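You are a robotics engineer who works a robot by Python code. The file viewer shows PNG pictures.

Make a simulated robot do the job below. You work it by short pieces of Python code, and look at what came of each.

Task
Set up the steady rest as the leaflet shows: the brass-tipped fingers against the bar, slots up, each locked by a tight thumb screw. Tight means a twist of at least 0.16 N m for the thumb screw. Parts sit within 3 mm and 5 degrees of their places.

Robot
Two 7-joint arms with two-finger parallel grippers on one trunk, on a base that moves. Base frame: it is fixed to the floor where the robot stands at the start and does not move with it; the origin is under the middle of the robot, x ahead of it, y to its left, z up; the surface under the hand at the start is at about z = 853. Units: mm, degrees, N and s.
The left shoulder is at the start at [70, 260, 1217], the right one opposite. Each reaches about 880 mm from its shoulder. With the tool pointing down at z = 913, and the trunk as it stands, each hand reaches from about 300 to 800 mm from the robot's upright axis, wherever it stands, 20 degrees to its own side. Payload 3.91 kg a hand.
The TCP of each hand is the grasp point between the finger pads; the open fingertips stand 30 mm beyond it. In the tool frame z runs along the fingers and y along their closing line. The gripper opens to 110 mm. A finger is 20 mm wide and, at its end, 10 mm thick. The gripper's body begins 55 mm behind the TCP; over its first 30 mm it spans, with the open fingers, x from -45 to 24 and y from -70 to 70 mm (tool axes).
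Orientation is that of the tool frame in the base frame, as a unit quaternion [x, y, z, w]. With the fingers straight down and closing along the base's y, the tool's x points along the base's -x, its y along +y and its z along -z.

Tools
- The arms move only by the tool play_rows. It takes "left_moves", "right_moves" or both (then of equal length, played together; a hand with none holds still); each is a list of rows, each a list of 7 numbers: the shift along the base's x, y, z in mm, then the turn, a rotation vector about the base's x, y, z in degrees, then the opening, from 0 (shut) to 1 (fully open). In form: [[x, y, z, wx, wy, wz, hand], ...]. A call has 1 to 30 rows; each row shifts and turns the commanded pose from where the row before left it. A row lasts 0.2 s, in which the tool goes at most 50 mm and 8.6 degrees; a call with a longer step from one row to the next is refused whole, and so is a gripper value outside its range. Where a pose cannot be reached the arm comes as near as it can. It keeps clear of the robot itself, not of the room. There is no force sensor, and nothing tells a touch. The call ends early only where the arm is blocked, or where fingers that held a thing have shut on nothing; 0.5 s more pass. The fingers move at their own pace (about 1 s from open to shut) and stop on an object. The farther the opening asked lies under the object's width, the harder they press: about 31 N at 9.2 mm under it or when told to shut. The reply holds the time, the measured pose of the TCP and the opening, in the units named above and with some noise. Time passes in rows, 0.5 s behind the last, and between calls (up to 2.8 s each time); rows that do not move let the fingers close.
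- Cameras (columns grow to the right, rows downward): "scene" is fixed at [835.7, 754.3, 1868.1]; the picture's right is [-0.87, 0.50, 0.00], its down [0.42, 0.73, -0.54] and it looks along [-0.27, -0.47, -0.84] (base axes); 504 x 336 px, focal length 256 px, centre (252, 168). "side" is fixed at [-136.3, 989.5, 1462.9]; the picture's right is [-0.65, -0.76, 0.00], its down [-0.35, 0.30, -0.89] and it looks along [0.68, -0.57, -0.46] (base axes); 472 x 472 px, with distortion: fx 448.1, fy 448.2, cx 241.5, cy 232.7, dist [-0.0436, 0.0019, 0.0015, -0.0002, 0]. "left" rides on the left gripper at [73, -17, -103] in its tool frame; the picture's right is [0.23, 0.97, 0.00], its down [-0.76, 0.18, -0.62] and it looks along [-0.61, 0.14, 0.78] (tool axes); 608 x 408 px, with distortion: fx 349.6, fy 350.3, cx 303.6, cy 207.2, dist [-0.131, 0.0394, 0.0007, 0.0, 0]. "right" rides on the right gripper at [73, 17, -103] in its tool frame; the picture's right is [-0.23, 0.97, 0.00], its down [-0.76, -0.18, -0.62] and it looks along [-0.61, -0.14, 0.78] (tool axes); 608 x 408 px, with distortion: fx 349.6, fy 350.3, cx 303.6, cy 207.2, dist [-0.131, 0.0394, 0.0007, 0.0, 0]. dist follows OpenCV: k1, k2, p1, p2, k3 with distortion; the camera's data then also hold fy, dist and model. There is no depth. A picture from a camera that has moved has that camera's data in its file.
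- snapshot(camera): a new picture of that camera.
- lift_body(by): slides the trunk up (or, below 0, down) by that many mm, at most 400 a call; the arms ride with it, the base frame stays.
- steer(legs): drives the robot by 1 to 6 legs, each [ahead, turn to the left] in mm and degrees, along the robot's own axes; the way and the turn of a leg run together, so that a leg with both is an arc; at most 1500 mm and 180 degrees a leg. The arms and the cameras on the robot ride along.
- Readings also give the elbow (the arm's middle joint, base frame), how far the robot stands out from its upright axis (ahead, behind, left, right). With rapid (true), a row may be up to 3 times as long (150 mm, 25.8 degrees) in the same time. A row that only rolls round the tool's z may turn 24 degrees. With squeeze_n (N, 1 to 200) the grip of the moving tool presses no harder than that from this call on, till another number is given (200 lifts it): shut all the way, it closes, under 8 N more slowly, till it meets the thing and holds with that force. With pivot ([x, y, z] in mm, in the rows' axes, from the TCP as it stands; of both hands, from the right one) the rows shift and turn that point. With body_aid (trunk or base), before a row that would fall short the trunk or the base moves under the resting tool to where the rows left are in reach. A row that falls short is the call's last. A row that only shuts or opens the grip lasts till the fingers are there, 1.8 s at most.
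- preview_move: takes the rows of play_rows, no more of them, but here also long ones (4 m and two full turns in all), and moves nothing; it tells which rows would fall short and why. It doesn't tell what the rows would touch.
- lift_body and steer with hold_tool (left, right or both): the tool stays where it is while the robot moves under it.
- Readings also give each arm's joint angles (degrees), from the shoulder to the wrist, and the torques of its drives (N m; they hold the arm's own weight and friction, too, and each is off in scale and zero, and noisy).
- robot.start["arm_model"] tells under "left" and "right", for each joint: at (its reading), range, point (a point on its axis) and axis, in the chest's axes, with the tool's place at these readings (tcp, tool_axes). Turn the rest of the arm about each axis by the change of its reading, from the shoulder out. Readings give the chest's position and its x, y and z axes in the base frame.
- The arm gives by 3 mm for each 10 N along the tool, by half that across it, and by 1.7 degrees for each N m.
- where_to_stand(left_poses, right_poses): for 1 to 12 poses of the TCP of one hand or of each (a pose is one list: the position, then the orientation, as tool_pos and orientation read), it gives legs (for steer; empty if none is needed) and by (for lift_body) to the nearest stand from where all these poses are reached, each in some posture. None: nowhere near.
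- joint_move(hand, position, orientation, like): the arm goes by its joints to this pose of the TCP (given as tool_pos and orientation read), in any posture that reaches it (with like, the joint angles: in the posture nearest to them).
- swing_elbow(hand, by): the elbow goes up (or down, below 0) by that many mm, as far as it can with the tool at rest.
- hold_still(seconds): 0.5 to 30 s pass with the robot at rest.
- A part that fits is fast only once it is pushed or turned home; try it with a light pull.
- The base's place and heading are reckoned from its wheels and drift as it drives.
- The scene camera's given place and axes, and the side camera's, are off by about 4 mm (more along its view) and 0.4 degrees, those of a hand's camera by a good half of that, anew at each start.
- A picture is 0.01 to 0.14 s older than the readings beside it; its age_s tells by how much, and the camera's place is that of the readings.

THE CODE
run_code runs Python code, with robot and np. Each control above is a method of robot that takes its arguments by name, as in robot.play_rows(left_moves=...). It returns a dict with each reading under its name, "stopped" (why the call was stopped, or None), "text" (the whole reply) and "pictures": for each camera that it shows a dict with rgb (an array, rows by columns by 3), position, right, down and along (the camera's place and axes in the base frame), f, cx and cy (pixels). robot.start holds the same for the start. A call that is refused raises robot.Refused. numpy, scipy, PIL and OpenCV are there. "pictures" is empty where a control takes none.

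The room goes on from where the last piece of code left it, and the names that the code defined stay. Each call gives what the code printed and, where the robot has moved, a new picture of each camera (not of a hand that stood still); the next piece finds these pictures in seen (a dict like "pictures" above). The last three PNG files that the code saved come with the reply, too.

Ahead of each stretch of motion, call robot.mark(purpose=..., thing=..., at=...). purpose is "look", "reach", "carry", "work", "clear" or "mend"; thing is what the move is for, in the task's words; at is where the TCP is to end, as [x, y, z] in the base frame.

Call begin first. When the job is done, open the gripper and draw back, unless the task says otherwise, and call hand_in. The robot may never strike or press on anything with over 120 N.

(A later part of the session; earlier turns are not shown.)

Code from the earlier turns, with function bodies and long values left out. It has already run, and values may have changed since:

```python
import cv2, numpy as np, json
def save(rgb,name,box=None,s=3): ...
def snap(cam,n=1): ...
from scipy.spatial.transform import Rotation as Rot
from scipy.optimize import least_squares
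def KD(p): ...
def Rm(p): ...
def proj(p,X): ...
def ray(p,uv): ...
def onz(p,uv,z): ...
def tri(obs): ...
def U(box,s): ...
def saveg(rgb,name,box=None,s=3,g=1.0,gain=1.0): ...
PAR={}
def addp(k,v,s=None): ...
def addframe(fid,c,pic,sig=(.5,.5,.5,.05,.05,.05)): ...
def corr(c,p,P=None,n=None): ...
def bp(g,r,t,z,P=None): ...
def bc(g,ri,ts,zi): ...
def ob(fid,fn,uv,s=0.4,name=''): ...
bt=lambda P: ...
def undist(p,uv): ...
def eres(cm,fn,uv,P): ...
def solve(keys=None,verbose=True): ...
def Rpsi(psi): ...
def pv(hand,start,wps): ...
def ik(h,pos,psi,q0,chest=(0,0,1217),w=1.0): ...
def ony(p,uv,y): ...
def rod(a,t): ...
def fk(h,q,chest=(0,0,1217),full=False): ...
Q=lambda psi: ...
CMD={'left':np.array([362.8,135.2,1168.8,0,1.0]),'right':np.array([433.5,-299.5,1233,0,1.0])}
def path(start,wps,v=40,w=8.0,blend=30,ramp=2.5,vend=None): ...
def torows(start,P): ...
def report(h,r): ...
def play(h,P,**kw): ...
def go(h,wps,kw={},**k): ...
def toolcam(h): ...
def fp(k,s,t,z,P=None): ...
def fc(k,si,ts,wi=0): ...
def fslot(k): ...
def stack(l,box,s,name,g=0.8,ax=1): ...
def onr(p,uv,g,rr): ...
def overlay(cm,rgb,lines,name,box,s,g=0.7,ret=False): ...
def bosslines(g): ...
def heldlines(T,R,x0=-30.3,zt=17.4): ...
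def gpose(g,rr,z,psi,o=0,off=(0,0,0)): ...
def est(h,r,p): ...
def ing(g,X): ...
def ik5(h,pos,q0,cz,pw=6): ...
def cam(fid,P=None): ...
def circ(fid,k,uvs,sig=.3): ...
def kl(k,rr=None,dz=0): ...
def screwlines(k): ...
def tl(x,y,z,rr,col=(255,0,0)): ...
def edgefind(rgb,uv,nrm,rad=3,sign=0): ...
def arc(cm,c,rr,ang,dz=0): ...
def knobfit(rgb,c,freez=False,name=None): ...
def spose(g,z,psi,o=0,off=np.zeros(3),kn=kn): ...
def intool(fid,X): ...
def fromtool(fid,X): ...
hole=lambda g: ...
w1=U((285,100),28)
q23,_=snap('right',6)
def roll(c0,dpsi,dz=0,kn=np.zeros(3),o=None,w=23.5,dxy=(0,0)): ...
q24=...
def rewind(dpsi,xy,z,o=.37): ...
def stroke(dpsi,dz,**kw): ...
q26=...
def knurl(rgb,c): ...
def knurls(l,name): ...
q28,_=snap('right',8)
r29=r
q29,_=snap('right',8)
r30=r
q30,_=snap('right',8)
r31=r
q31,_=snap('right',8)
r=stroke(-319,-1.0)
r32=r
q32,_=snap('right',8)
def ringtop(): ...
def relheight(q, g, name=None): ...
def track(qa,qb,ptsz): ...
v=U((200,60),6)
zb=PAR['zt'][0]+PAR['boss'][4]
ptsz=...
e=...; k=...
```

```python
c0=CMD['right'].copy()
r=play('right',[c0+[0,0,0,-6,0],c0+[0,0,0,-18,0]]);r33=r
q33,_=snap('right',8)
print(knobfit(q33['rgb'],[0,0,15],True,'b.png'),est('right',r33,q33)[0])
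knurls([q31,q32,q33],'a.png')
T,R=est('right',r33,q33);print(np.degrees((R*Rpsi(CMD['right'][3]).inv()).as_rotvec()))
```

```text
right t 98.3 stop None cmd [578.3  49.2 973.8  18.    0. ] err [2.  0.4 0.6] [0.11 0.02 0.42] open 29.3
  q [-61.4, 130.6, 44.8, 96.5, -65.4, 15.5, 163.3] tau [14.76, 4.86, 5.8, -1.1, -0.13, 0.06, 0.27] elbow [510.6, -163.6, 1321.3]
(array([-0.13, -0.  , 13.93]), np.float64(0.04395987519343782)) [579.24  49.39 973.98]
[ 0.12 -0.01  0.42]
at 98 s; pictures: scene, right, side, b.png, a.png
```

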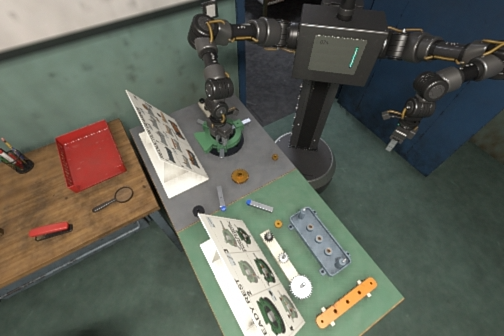

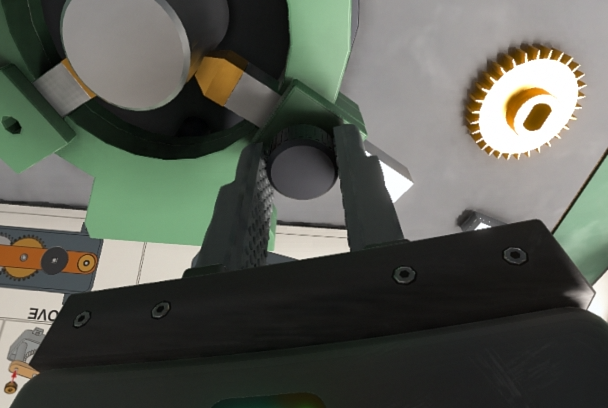

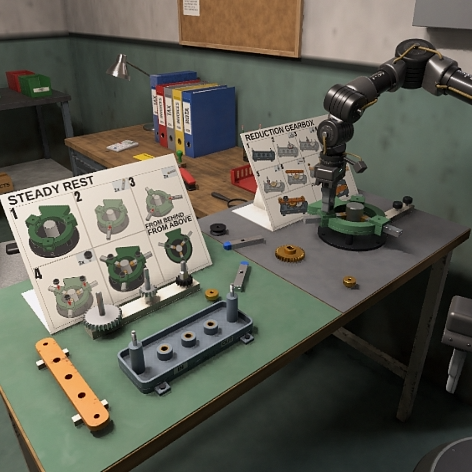

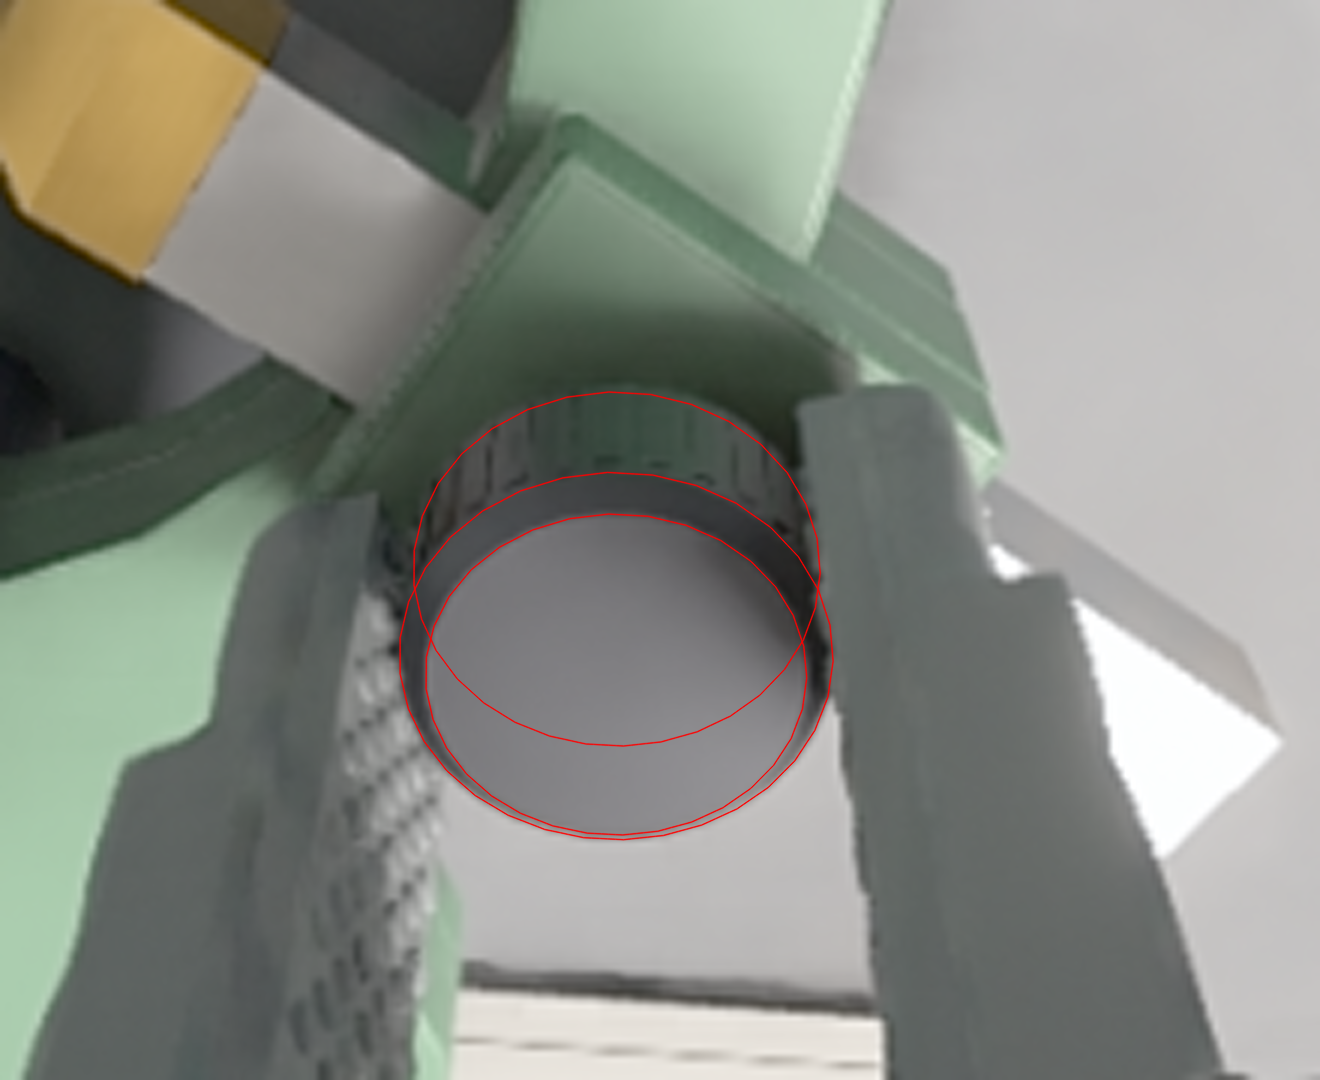

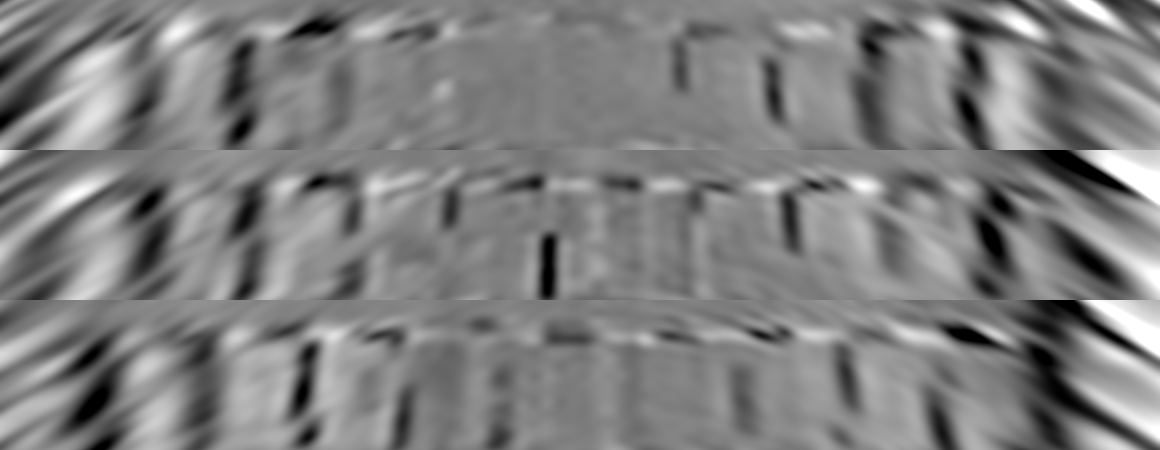

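```python
c0=CMD['right'].copy();c1=np.r_[c0[:4],.42]
s=PAR['s2']+[0.2,-0.3,0];offS=np.array([0.7,0.3,0]);sx,sy=s[:2]-offS[:2]
P=path(c1,[[c0[0],c0[1],1010,c0[3]+35,.42],[sx+8,sy+45,985,245,.42],[sx,sy,950,280,.42],[sx,sy,913.6,300,.42]],v=32,w=23,blend=[16,25,14],ramp=2.5)
print(robot.preview_move(right_moves=torows(c1,P))['text'],len(P))
robot.mark(purpose='clear',thing='first thumb screw',at=[float(x) for x in c0[:3]])
r=play('right',[c1])
q34,_=snap('right',6);knurls([q33,q34],'b.png')
robot.mark(purpose='reach',thing='second thumb screw',at=[float(s[0]),float(s[1]),913.6])
try:
    r=play('right',P);r35=r
    q35,_=snap('right',6)
    k,e=knobfit(q35['rgb'],[0,0,15.2],False);k,e=knobfit(q35['rgb'],k,False,'a.png');print(k,e,knobfit(q35['rgb'],k,True),est('right',r35,q35)[0])
except robot.Refused as ex: print('refused',ex)
```

```text
every row is in reach 15
right t 99.0 stop None cmd [578.3   49.2  973.8   18.     0.42] err [2.3 0.4 0.3] [ 0.23  0.04 -0.05] open 46.2
  q [-61.4, 130.6, 44.8, 96.4, -65.4, 15.5, 163.7] tau [14.29, 5.36, 5.71, -1.71, -0.04, 0.03, 0.06] elbow [510.6, -163.6, 1321.3]
refused row 2 steps farther than a row can; nothing moved
at 99 s; pictures: scene, right, side, b.png
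```

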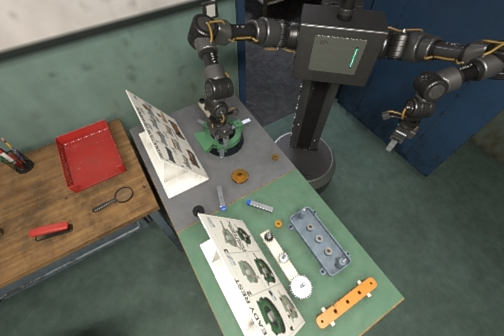

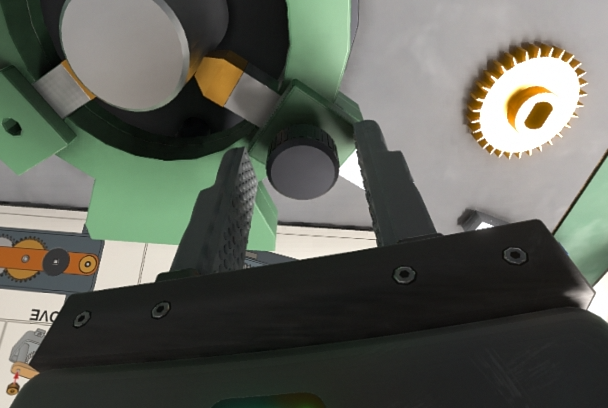

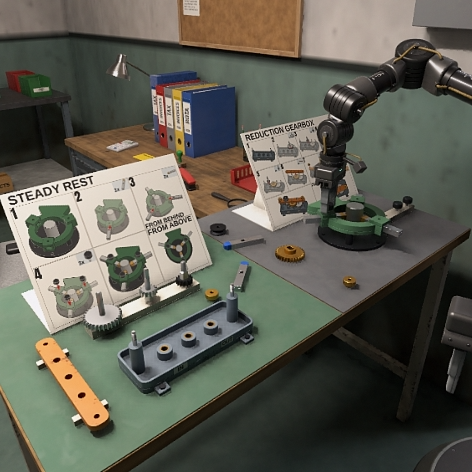

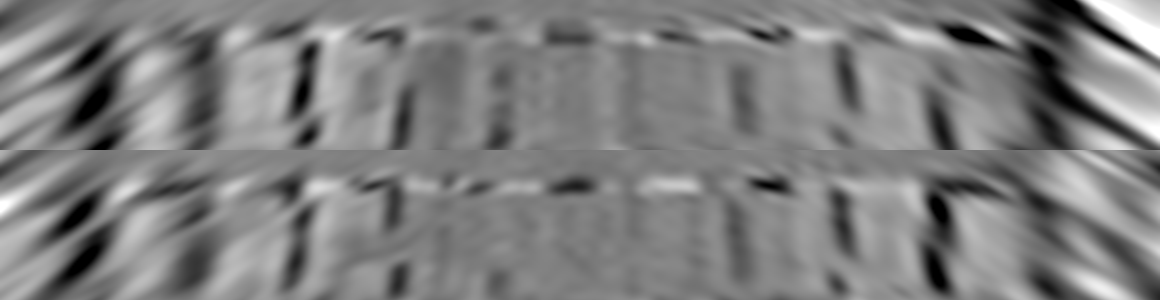

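```python
def spread(P0,start,psi1,n=None):
    # retime a path so that the turn is spread evenly over it
    D=np.vstack([start,P0]);dpsi=psi1-start[3];n=max(len(P0),1)
    while True:
        k=np.arange(n)+.5;pr=np.minimum(1,np.minimum(k,n-k)/1.4+.15)
        if pr.sum()*8.5>=abs(dpsi):break
        n+=1
    t=np.linspace(0,len(P0),n+1)[1:]
    from scipy.interpolate import PchipInterpolator
    P=PchipInterpolator(np.arange(len(D)),D)(t);P[:,3]=start[3]+dpsi*np.cumsum(pr)/pr.sum();return P
c1=CMD['right'].copy()
P=spread(path(c1,[[c1[0],c1[1],1008,c1[3],.42],[sx+8,sy+45,985,c1[3],.42],[sx,sy,950,c1[3],.42],[sx,sy,913.6,c1[3],.42]],v=30,blend=[16,25,14],ramp=4),c1,180)
r=play('right',P);r35=r
q35,_=snap('right',6)
k,e=knobfit(q35['rgb'],[0,0,15.2],False);k,e=knobfit(q35['rgb'],k,False,'a.png');print(k,e,knobfit(q35['rgb'],k,True),est('right',r35,q35)[0])
```

```text
right t 103.8 stop None cmd [ 522.86 -237.94  913.6   180.      0.42] err [ 1.34 -0.16  0.5 ] [ 0.11  0.11 -0.11] open 46.2
  q [8.8, 108.1, -41.5, 118.8, -53.5, 1.4, -20.2] tau [4.67, 14.49, 4.71, 0.1, -0.01, -0.08, 0.11] elbow [422.5, -402.7, 1317.3]
[-1.18 -1.48 15.2 ] 0.06687255767516304 (array([-1.12, -1.46, 15.1 ]), np.float64(0.08405801425203552)) [ 523.91 -238.1   913.43]
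at 104 s; pictures: scene, right, side, a.png
```

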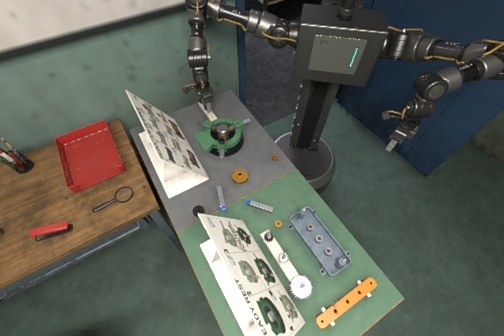

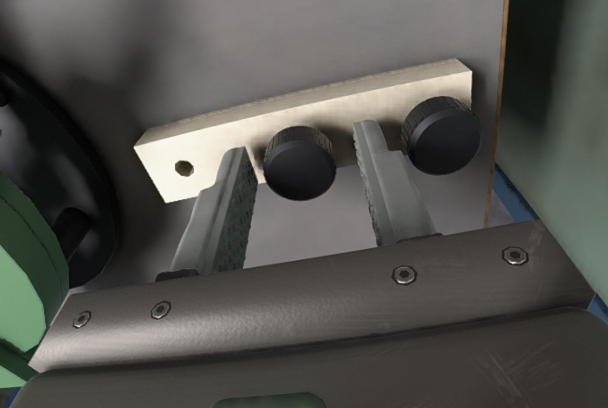

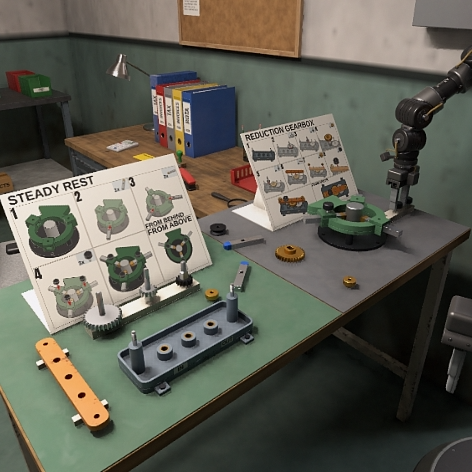

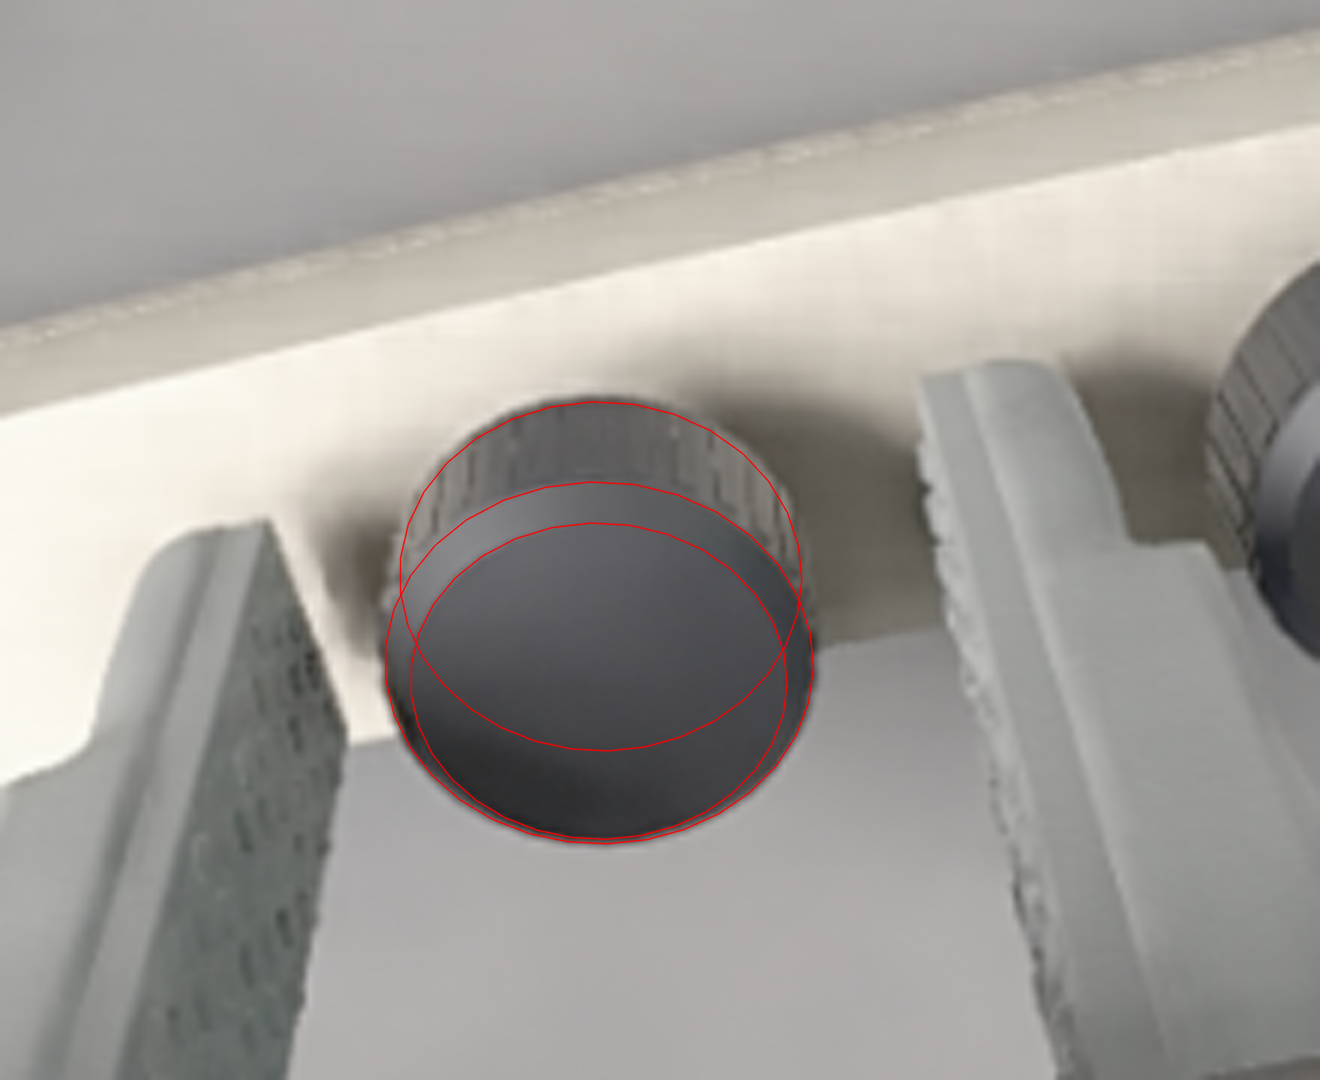

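```python
c0=CMD['right'].copy();d=Rpsi(c0[3]).apply([k[0]*.7,k[1]*.75,0]);c1=c0.copy();c1[:3]+=d
r=play('right',[np.r_[c1[:4],.37],np.r_[c1[:4],.31],np.r_[c1[:4],0]],squeeze_n=19);r36=r
q36,_=snap('right',6)
k2,e=knobfit(q36['rgb'],[0,0,15.2],False);print(k2,e)
kn=np.array([k2[0],k2[1],0]);c0=CMD['right'].copy();offS=np.array([.5,0,0])
e=spose('A',1000.5,362,0,offS,kn)
P=spread(path(c0,[[c0[0],c0[1],962,c0[3],0],[c0[0]-25,c0[1]+70,1018,c0[3],0],[e[0],e[1],1018,c0[3],0],[*e[:3],c0[3],0]],v=28,blend=[18,25,12],ramp=4),c0,362)
o=robot.preview_move(right_moves=torows(c0,np.vstack([P,np.array(e)+[0,0,-28,0,0],np.array(e)+[0,0,-28,-160,0],np.array(e)+[0,0,-28,-320,0]])));print(o['text'],len(P))
if 'every row' in o['text'] and 27<r['right_opening']<31:
    robot.mark(purpose='carry',thing='second thumb screw',at=[float(e[0]),float(e[1]),979])
    r=play('right',P);r37=r
    q37,_=snap('right',6);s37,_=snap('side',10)
    print(knobfit(q37['rgb'],k2,False),est('right',r37,q37)[0]);print([l for l in r['text'].split('\n') if 'allow' in l])
    addframe('right37','right',q37)
    overlay(cam('right37'),q37['rgb'],bosslines('A')[:1],'a.png',(200,40,420,220),6,0.6)
    saveg(q37['rgb'],'b.png',(285,100,325,135),28,0.7)
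    L=[([fromtool('right37',p) for p in tl(kn[0],kn[1],z,rr)[0]],(255,0,0)) for z,rr in((15.2,13),(30.2,15),(57.5,3))]
    overlay(cam('side0'),s37['rgb'],L+bosslines('A')[2:],'c.png',(365,195,395,225),32,0.8)
```

```text
right t 105.3 stop None cmd [ 522.04 -236.83  913.6   180.      0.  ] err [0.56 0.83 0.3 ] [ 0.11  0.11 -0.11] open 29.1
  q [8.8, 108.1, -41.3, 119.1, -53.8, 1.4, -19.9] tau [3.88, 14.03, 5.26, -0.38, -0.1, -0.08, 0.07] elbow [422.5, -402.7, 1317.3]
[ 0.75  0.04 15.2 ] 0.22554345738406167
every row is in reach 23
right t 110.4 stop None cmd [ 456.66  -22.12 1000.5   362.      0.  ] err [2.54 0.32 0.4 ] [ 0.   -0.   -0.17] open 29.1
  q [-35.3, 134.5, 15.3, 131.6, -46.3, 9.2, -157.9] tau [10.24, 7.68, 4.39, -1.26, -0.14, 0.06, 0.09] elbow [463.6, -202.0, 1420.3]
(array([ 0.82,  0.1 , 15.2 ]), np.float64(0.6844833448759456)) [ 457.96  -22.01 1000.79]
["right joints allow a turn about the tool's z of: [330.0, -10.0]"]
at 110 s; pictures: scene, right, side, a.png, b.png, c.png
```

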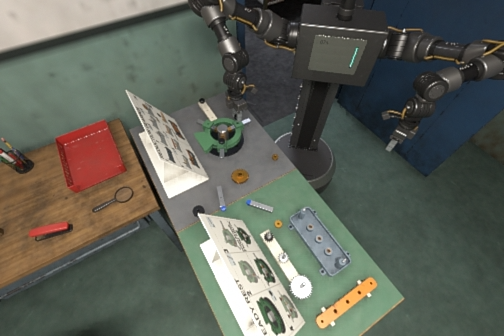

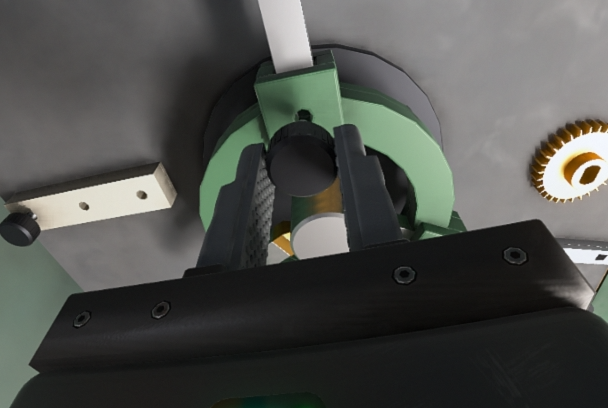

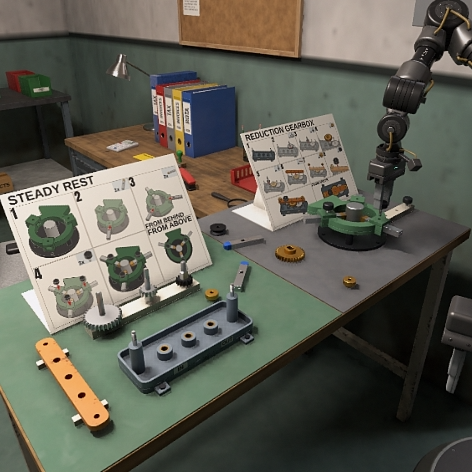

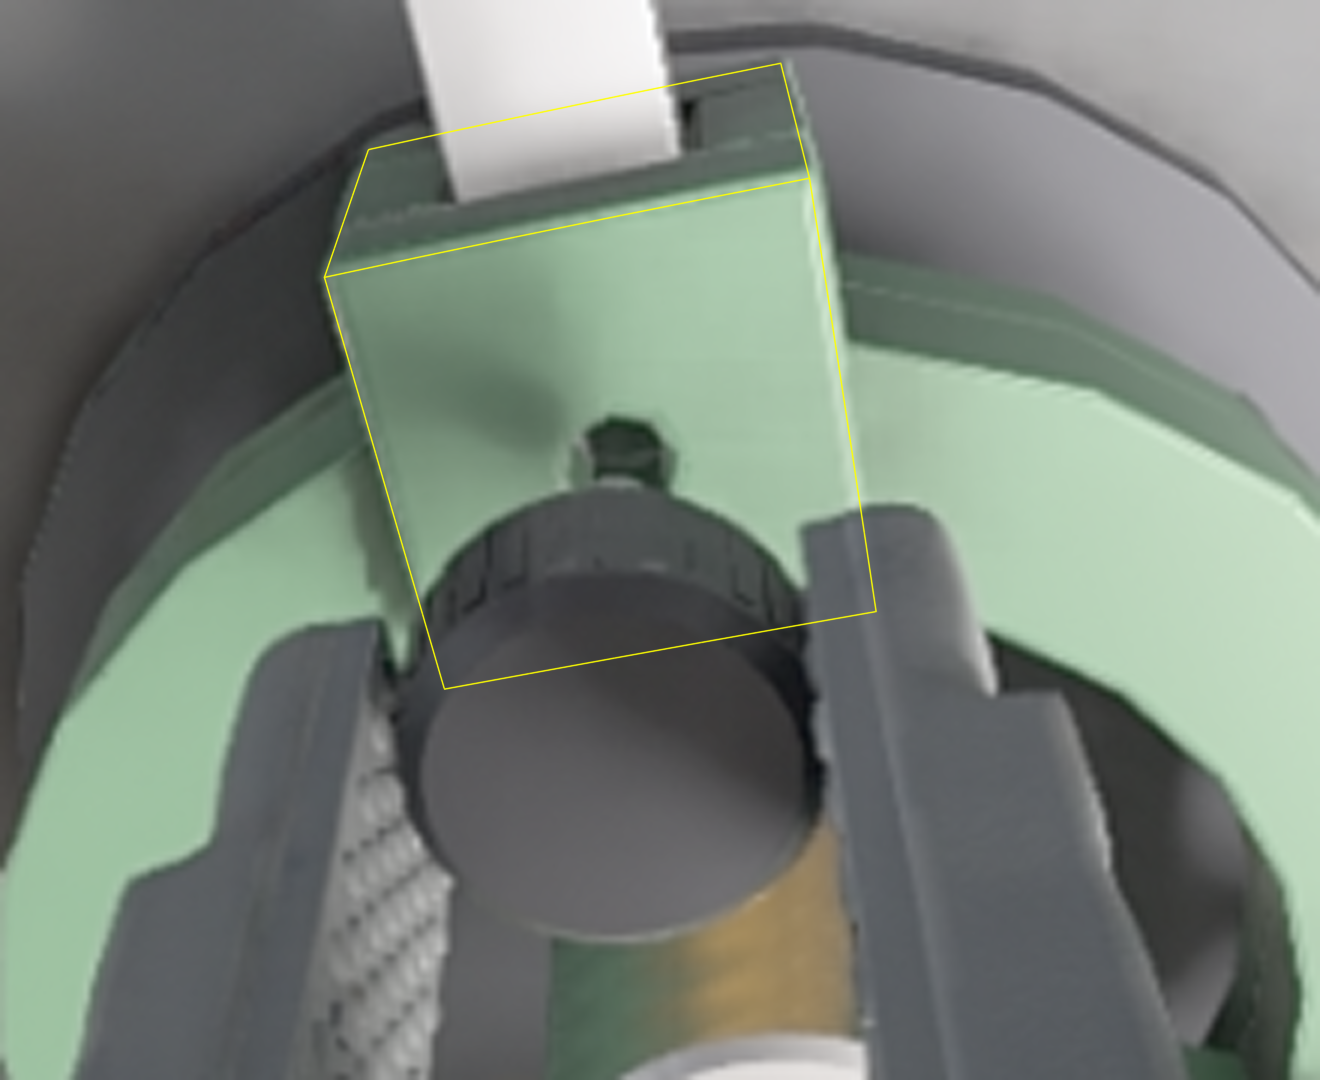

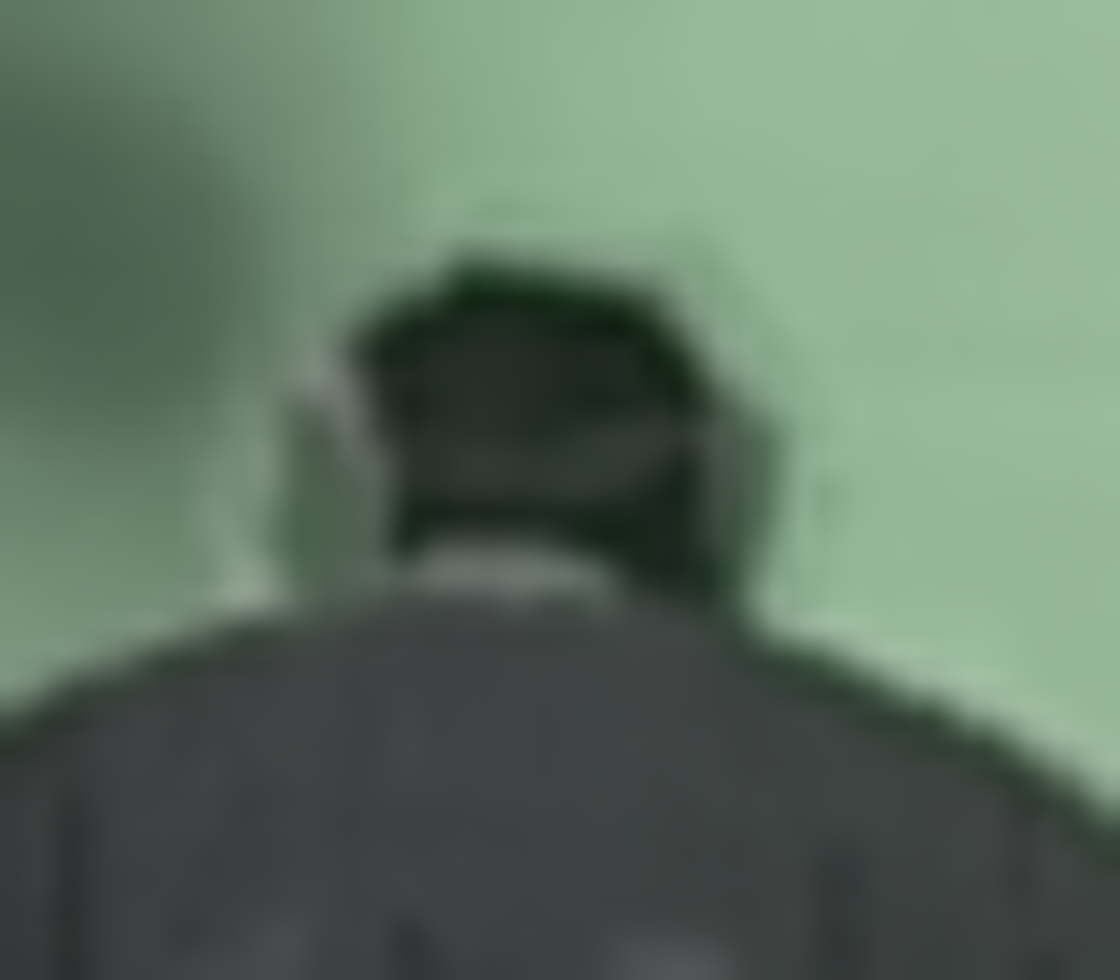

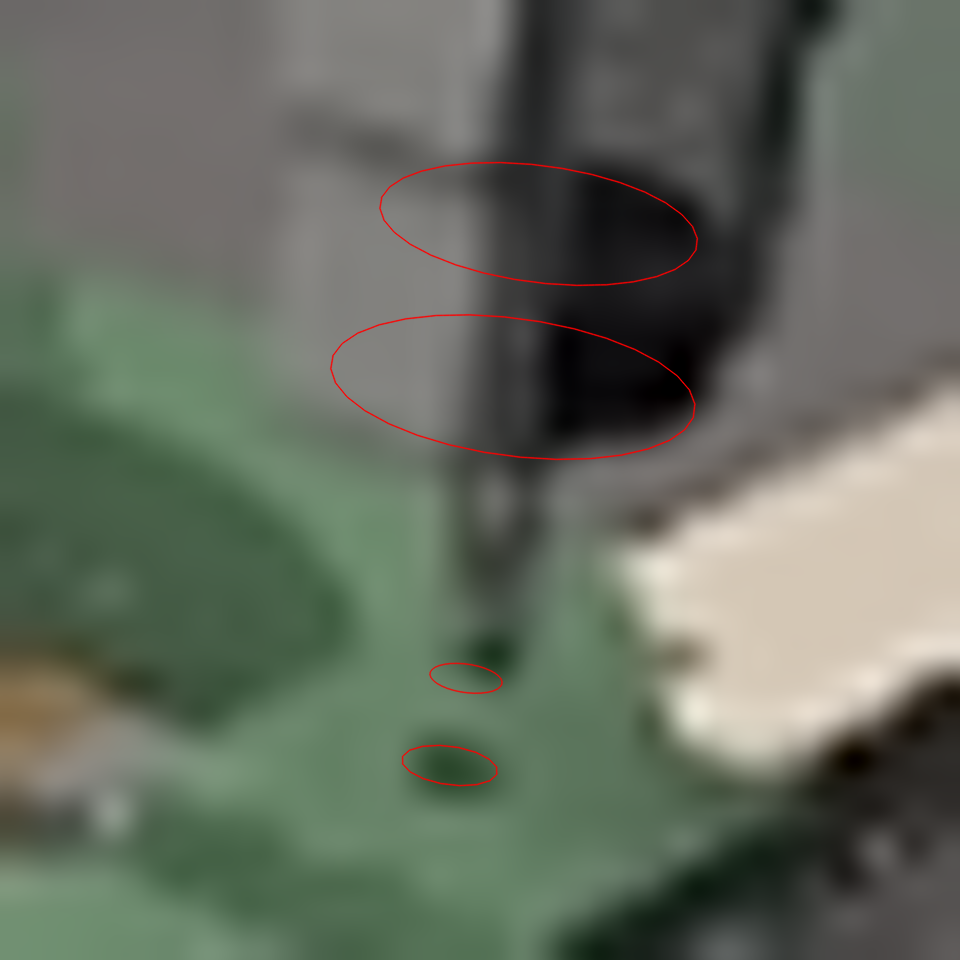

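```python
ct=cam('rightT');hT=onz(ct,w1(525,472),66.1);print('hole',hT,'apex',onz(ct,w1(500,525),57.5))
c0=CMD['right'].copy();d=Rpsi(c0[3]).apply([(hT[0]-.75)*.7,(hT[1]+.1)*.7,0]);print(d)
P=[np.r_[c0[:2]+d[:2],z,c0[3]+dp,0] for z,dp in((998.5,2.5),(995.5,5),(993,5),(991,5),(988.5,5))]
robot.mark(purpose='carry',thing='second thumb screw',at=[float(P[-1][0]),float(P[-1][1]),979])
r=play('right',P);r38=r
q38,_=snap('right',4);T,R=est('right',r38,q38);print(T)
if T[2]<990:
    c0=CMD['right'].copy()
    robot.mark(purpose='work',thing='second thumb screw',at=[float(c0[0]),float(c0[1]),974])
    P=np.array([np.r_[c0[:2],z,c0[3],0] for z in(986,982.5,979,976.8)])
    r=play('right',np.vstack([P,roll(P[-1],-331,-.3,kn)]));r39=r
    q39,_=snap('right',6);print(knobfit(q39['rgb'],[.7,0,15],True,'a.png'),est('right',r39,q39)[0])
    knurls([q38,q39],'b.png')
else: saveg(q38['rgb'],'a.png',(200,40,420,220),6,0.6)
```

```text
hole [ 1.51  0.79 66.1 ] apex [ 4.34  1.01 57.5 ]
[-0.55  0.6   0.  ]
right t 111.9 stop None cmd [456.11 -21.52 988.5  367.     0.  ] err [ 1.89 -1.08 -0.8 ] [-0.01  0.11 -0.23] open 29.1
  q [-37.5, 134.2, 15.3, 131.4, -45.5, 7.1, -163.1] tau [10.71, 6.73, 4.08, -0.48, -0.14, 0.0, 0.1] elbow [467.1, -199.0, 1411.2]
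[457.48 -22.58 988.36]
right t 116.4 stop None cmd [455.99 -21.16 976.5   36.     0.  ] err [ 0.71  1.06 -0.7 ] [-0.11 -0.04 -0.11] open 29.1
  q [-40.4, 133.7, 16.6, 131.0, -45.9, 5.4, 167.9] tau [12.04, 7.7, 4.94, -1.66, -0.21, -0.18, 0.12] elbow [477.6, -195.3, 1401.8]
(array([-2.87, -1.25, 18.26]), np.float64(0.37937329636593997)) [456.67 -20.75 975.14]
at 116 s; pictures: scene, right, side, a.png, b.png
```

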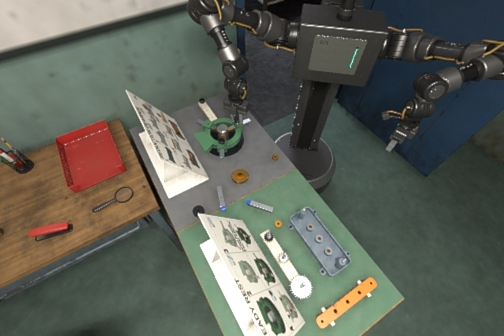

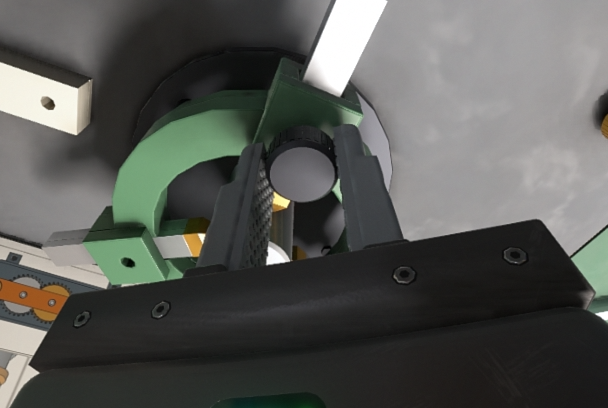

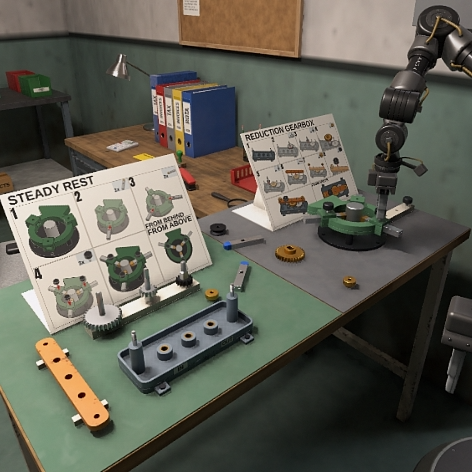

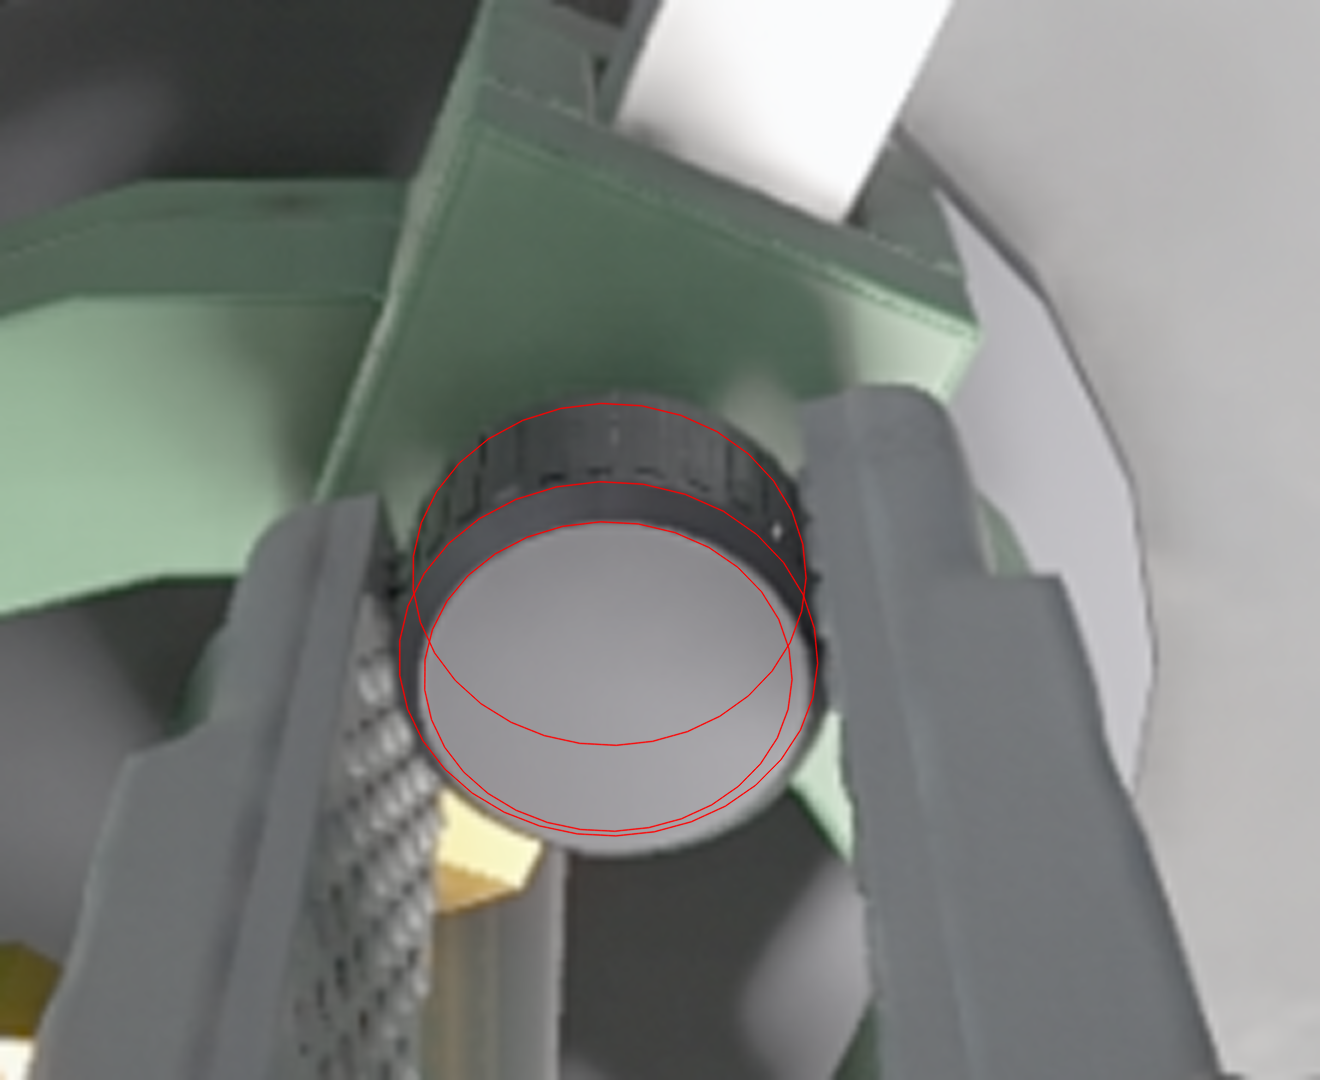

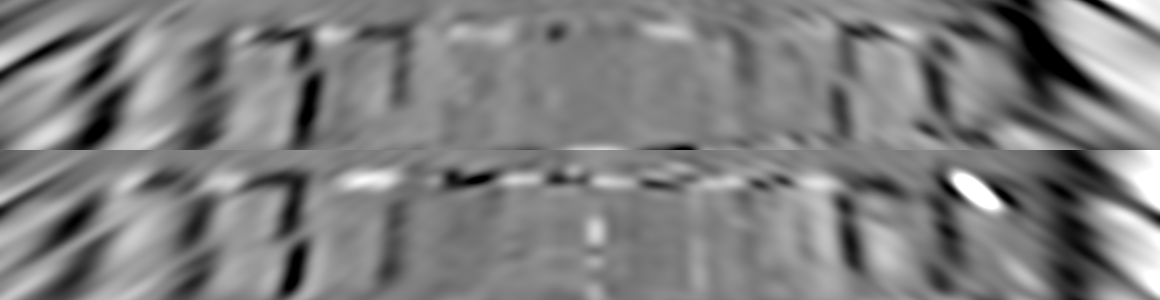

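```python
def knobtop(rgb,c):
    ct=cam('rightT');c=np.array(c,float);an=np.radians(np.r_[np.arange(-95,96,5)])
    for rad in(4,3,2,1.5):
        p,n=arc(ct,c,13.04,an);e,st=edgefind(rgb,p,n,rad,-1)
        s=least_squares(lambda x:np.r_[np.sum((arc(ct,x,13.04,an)[0]-e)*n,1),(x[2]-14)*.03],c,loss='soft_l1',f_scale=.3);c=s.x
    return c
def height(q0,q,ptsz,g):
    cm,e=track(q0,q,ptsz);k=knobtop(q['rgb'],[0,0,14]);d=ray(cm,proj(cam('rightT'),k)[0]);h=hole(g)
    t=((h-cm['position'])[:2]@d[:2])/(d[:2]@d[:2]);return round(e,2),k,cm['position']+t*d-h
v=U((200,60),6)
ptsA=[(*v(472,122),zb),(*v(981,335),zb),(128,263,zb),(*v(388,298),zb-6),(85,243,zb),(48,103,872.5),(77,135,872.5),(91,81,853),(*v(160,577),zb-6),(143,236,zb)]
print(height(q39,q39,ptsA,'A'));QA=[q39]
for z in(978.2,977.1,976.0):
    r=rewind(328,(455.6,-21.9),z)
    qa_,_=snap('right',5)
    r=stroke(-328,-1.2)
    qb_,_=snap('right',5);QA+=[qa_,qb_];hh=height(q39,qb_,ptsA,'A');print(hh)
    if r['stopped'] or r['right_joint torques'][6]>.22:break
knurls(QA,'a.png')
```

```text
(np.float64(0.0), array([ 1.19,  0.21, 10.34]), array([-0.12,  0.3 , 28.63]))
right t 120.3 stop None cmd [455.6  -21.9  978.2  364.     0.37] err [ 2.1 -0.9  0.3] [ 0.   -0.11  0.13] open 41.3
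  q [-39.2, 134.5, 15.0, 131.3, -44.5, 5.7, -160.3] tau [11.15, 7.05, 3.91, -0.4, -0.14, -0.01, 0.11] elbow [469.0, -192.0, 1405.6]
right t 124.6 stop None cmd [455.6 -21.9 977.   36.    0. ] err [ 1.3 -0.1  0. ] [ 0.14 -0.07 -0.25] open 28.4
  q [-40.2, 133.1, 16.9, 131.2, -46.3, 5.3, 167.7] tau [8.96, 6.71, 2.74, -0.06, -0.83, 0.1, 0.11] elbow [476.1, -196.1, 1400.2]
(np.float64(0.05), array([ 0.28,  0.26, 13.24]), array([-0.14,  0.33, 27.5 ]))
right t 128.5 stop None cmd [455.6  -21.9  977.1  364.     0.37] err [ 1.2 -0.4 -0.1] [ 0.11  0.   -0.22] open 40.7
  q [-39.5, 134.5, 15.0, 131.2, -44.3, 5.5, -160.1] tau [10.79, 6.85, 4.31, -0.71, -0.13, -0.1, 0.01] elbow [472.4, -191.7, 1404.8]
right t 132.8 stop None cmd [455.6 -21.9 975.9  36.    0. ] err [ 1.5 -0.4 -0.2] [ 0.04  0.25 -0.36] open 29.3
  q [-40.0, 133.5, 16.2, 131.1, -45.5, 5.4, 167.8] tau [11.07, 6.49, 3.21, -0.6, -0.85, 0.01, 0.09] elbow [473.6, -197.7, 1403.0]
(np.float64(0.09), array([ 0.38,  0.29, 12.59]), array([-0.12,  0.3 , 26.48]))
right t 137.0 stop None cmd [455.6  -21.9  976.   364.     0.37] err [ 1.3 -0.6  0.1] [ 0.   -0.11  0.24] open 41.0
  q [-39.5, 135.0, 14.4, 131.3, -43.5, 5.1, -160.4] tau [10.47, 7.31, 4.14, -0.8, -0.05, 0.02, 0.04] elbow [471.9, -189.6, 1409.4]
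right t 141.5 stop None cmd [455.6 -21.9 974.8  36.    0. ] err [ 0.6 -0.2  0.6] [ 0.04 -0.11 -0.11] open 29.3
  q [-40.5, 133.3, 16.8, 131.2, -46.0, 4.9, 168.0] tau [10.06, 6.63, 3.42, 0.14, -0.43, 0.23, 0.08] elbow [476.6, -195.2, 1400.9]
(np.float64(0.08), array([ 0.56,  0.25, 13.07]), array([-0.14,  0.33, 25.31]))
at 141 s; pictures: scene, side, a.png
```

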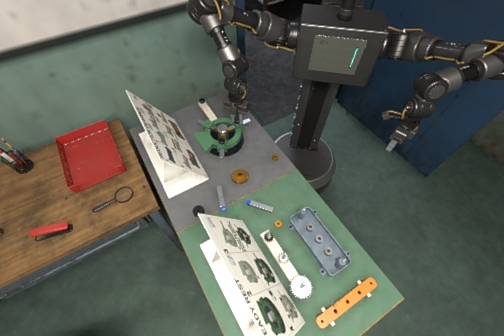

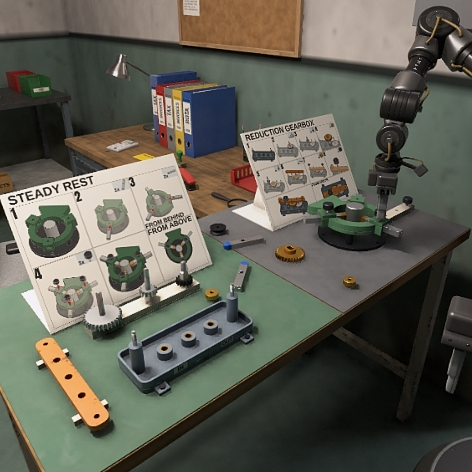

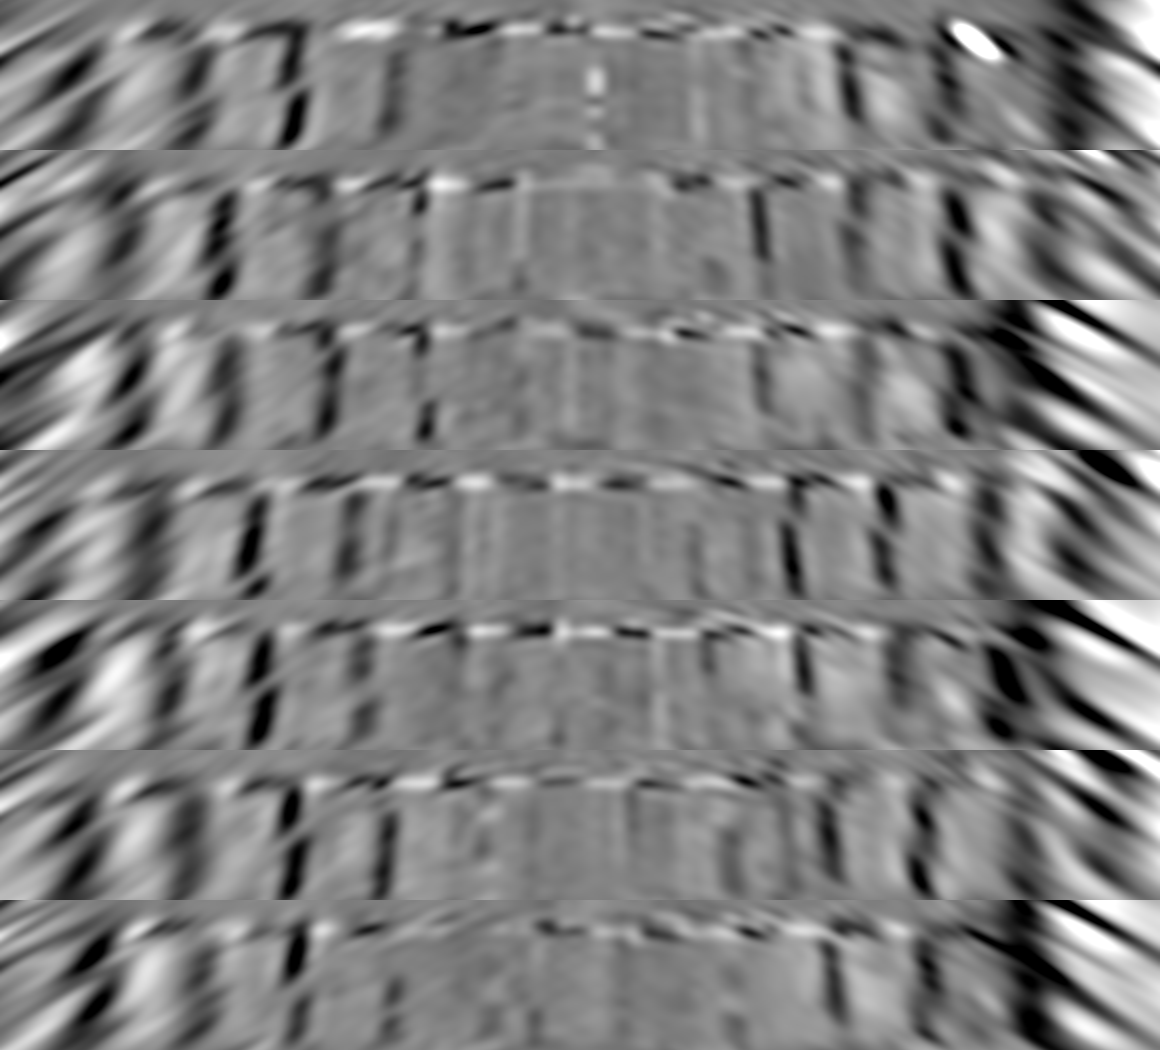

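```python
def laststroke(dpsi,dz):
    c0=CMD['right'].copy();c1=np.r_[c0[:4],0]
    n=int(np.ceil((abs(dpsi)-24)/22.));st=np.r_[10,np.full(n,(abs(dpsi)-24)/n),14];s=np.cumsum(st)/st.sum()
    return play('right',np.vstack([c1]+[c1+[0,0,dz*min(1,1.5*t),dpsi*t,0] for t in s]))
r=rewind(258,(455.5,-21.7),975.0)
qa_,_=snap('right',5)
r=laststroke(-258,-.5);r41=r
q41,_=snap('right',6);print(height(q39,q41,ptsA,'A'))
T,R=est('right',r41,q41);print(np.degrees((R*Rpsi(CMD['right'][3]).inv()).as_rotvec()))
knurls([QA[-1],qa_,q41],'a.png')
```

```text
right t 144.8 stop None cmd [455.5  -21.7  975.   294.     0.37] err [ 0.4 -0.8  0.2] [-0.16 -0.03  0.24] open 41.0
  q [-40.5, 134.3, 15.8, 131.2, -44.9, 4.9, -90.1] tau [11.29, 6.47, 4.01, -0.33, -0.14, 0.05, 0.06] elbow [476.5, -189.9, 1403.9]
right t 148.7 stop None cmd [455.5 -21.7 974.5  36.    0. ] err [ 0.1  0.1 -1.1] [-0.14  0.07  0.  ] open 29.1
  q [-41.0, 133.6, 16.8, 131.0, -45.8, 5.0, 167.7] tau [11.11, 6.29, 3.97, -1.14, -0.02, -0.07, 0.2] elbow [478.1, -194.8, 1400.0]
(np.float64(0.08), array([ 0.25,  0.2 , 12.56]), array([-0.13,  0.31, 24.79]))
[-0.13  0.01  0.1 ]
at 149 s; pictures: scene, side, a.png
```

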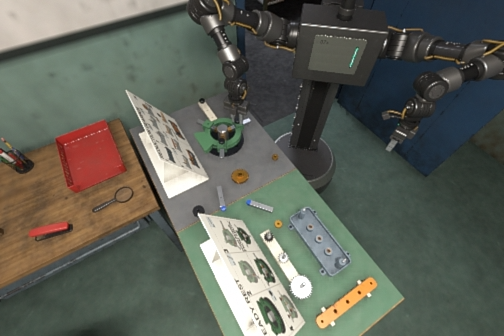

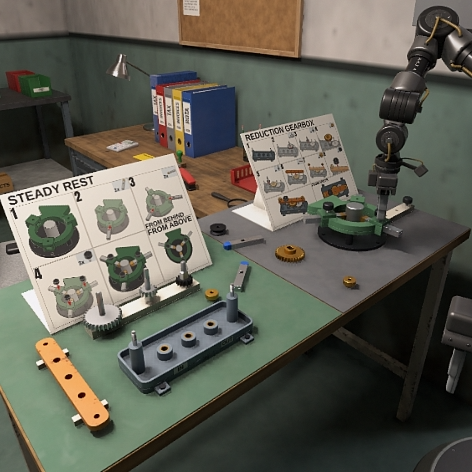

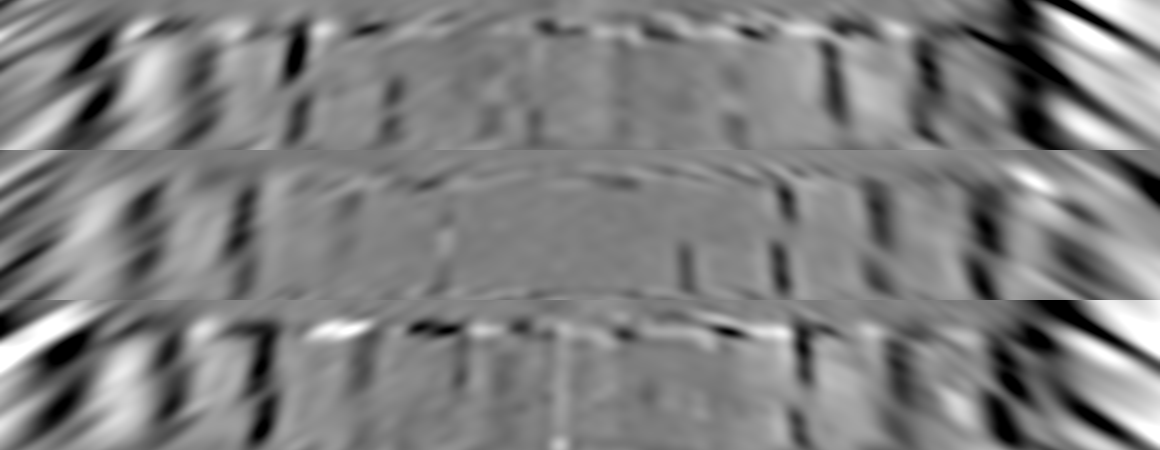

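```python
c0=CMD['right'].copy()
r=play('right',[c0+[0,0,0,-3,0]]);r42=r
q42,_=snap('right',6)
T,R=est('right',r42,q42);print(np.degrees((R*Rpsi(CMD['right'][3]).inv()).as_rotvec()))
knurls([q41,q42],'a.png')
```

```text
right t 149.2 stop None cmd [455.5 -21.7 974.5  33.    0. ] err [ 0.3  0.3 -1.1] [-0.25  0.04  0.61] open 29.0
  q [-41.0, 133.6, 16.8, 130.9, -45.9, 5.0, 170.1] tau [10.67, 6.98, 4.05, -1.0, -0.11, 0.06, 0.33] elbow [478.1, -194.8, 1400.0]
[-0.25  0.02  0.65]
at 149 s; pictures: scene, side, a.png
```

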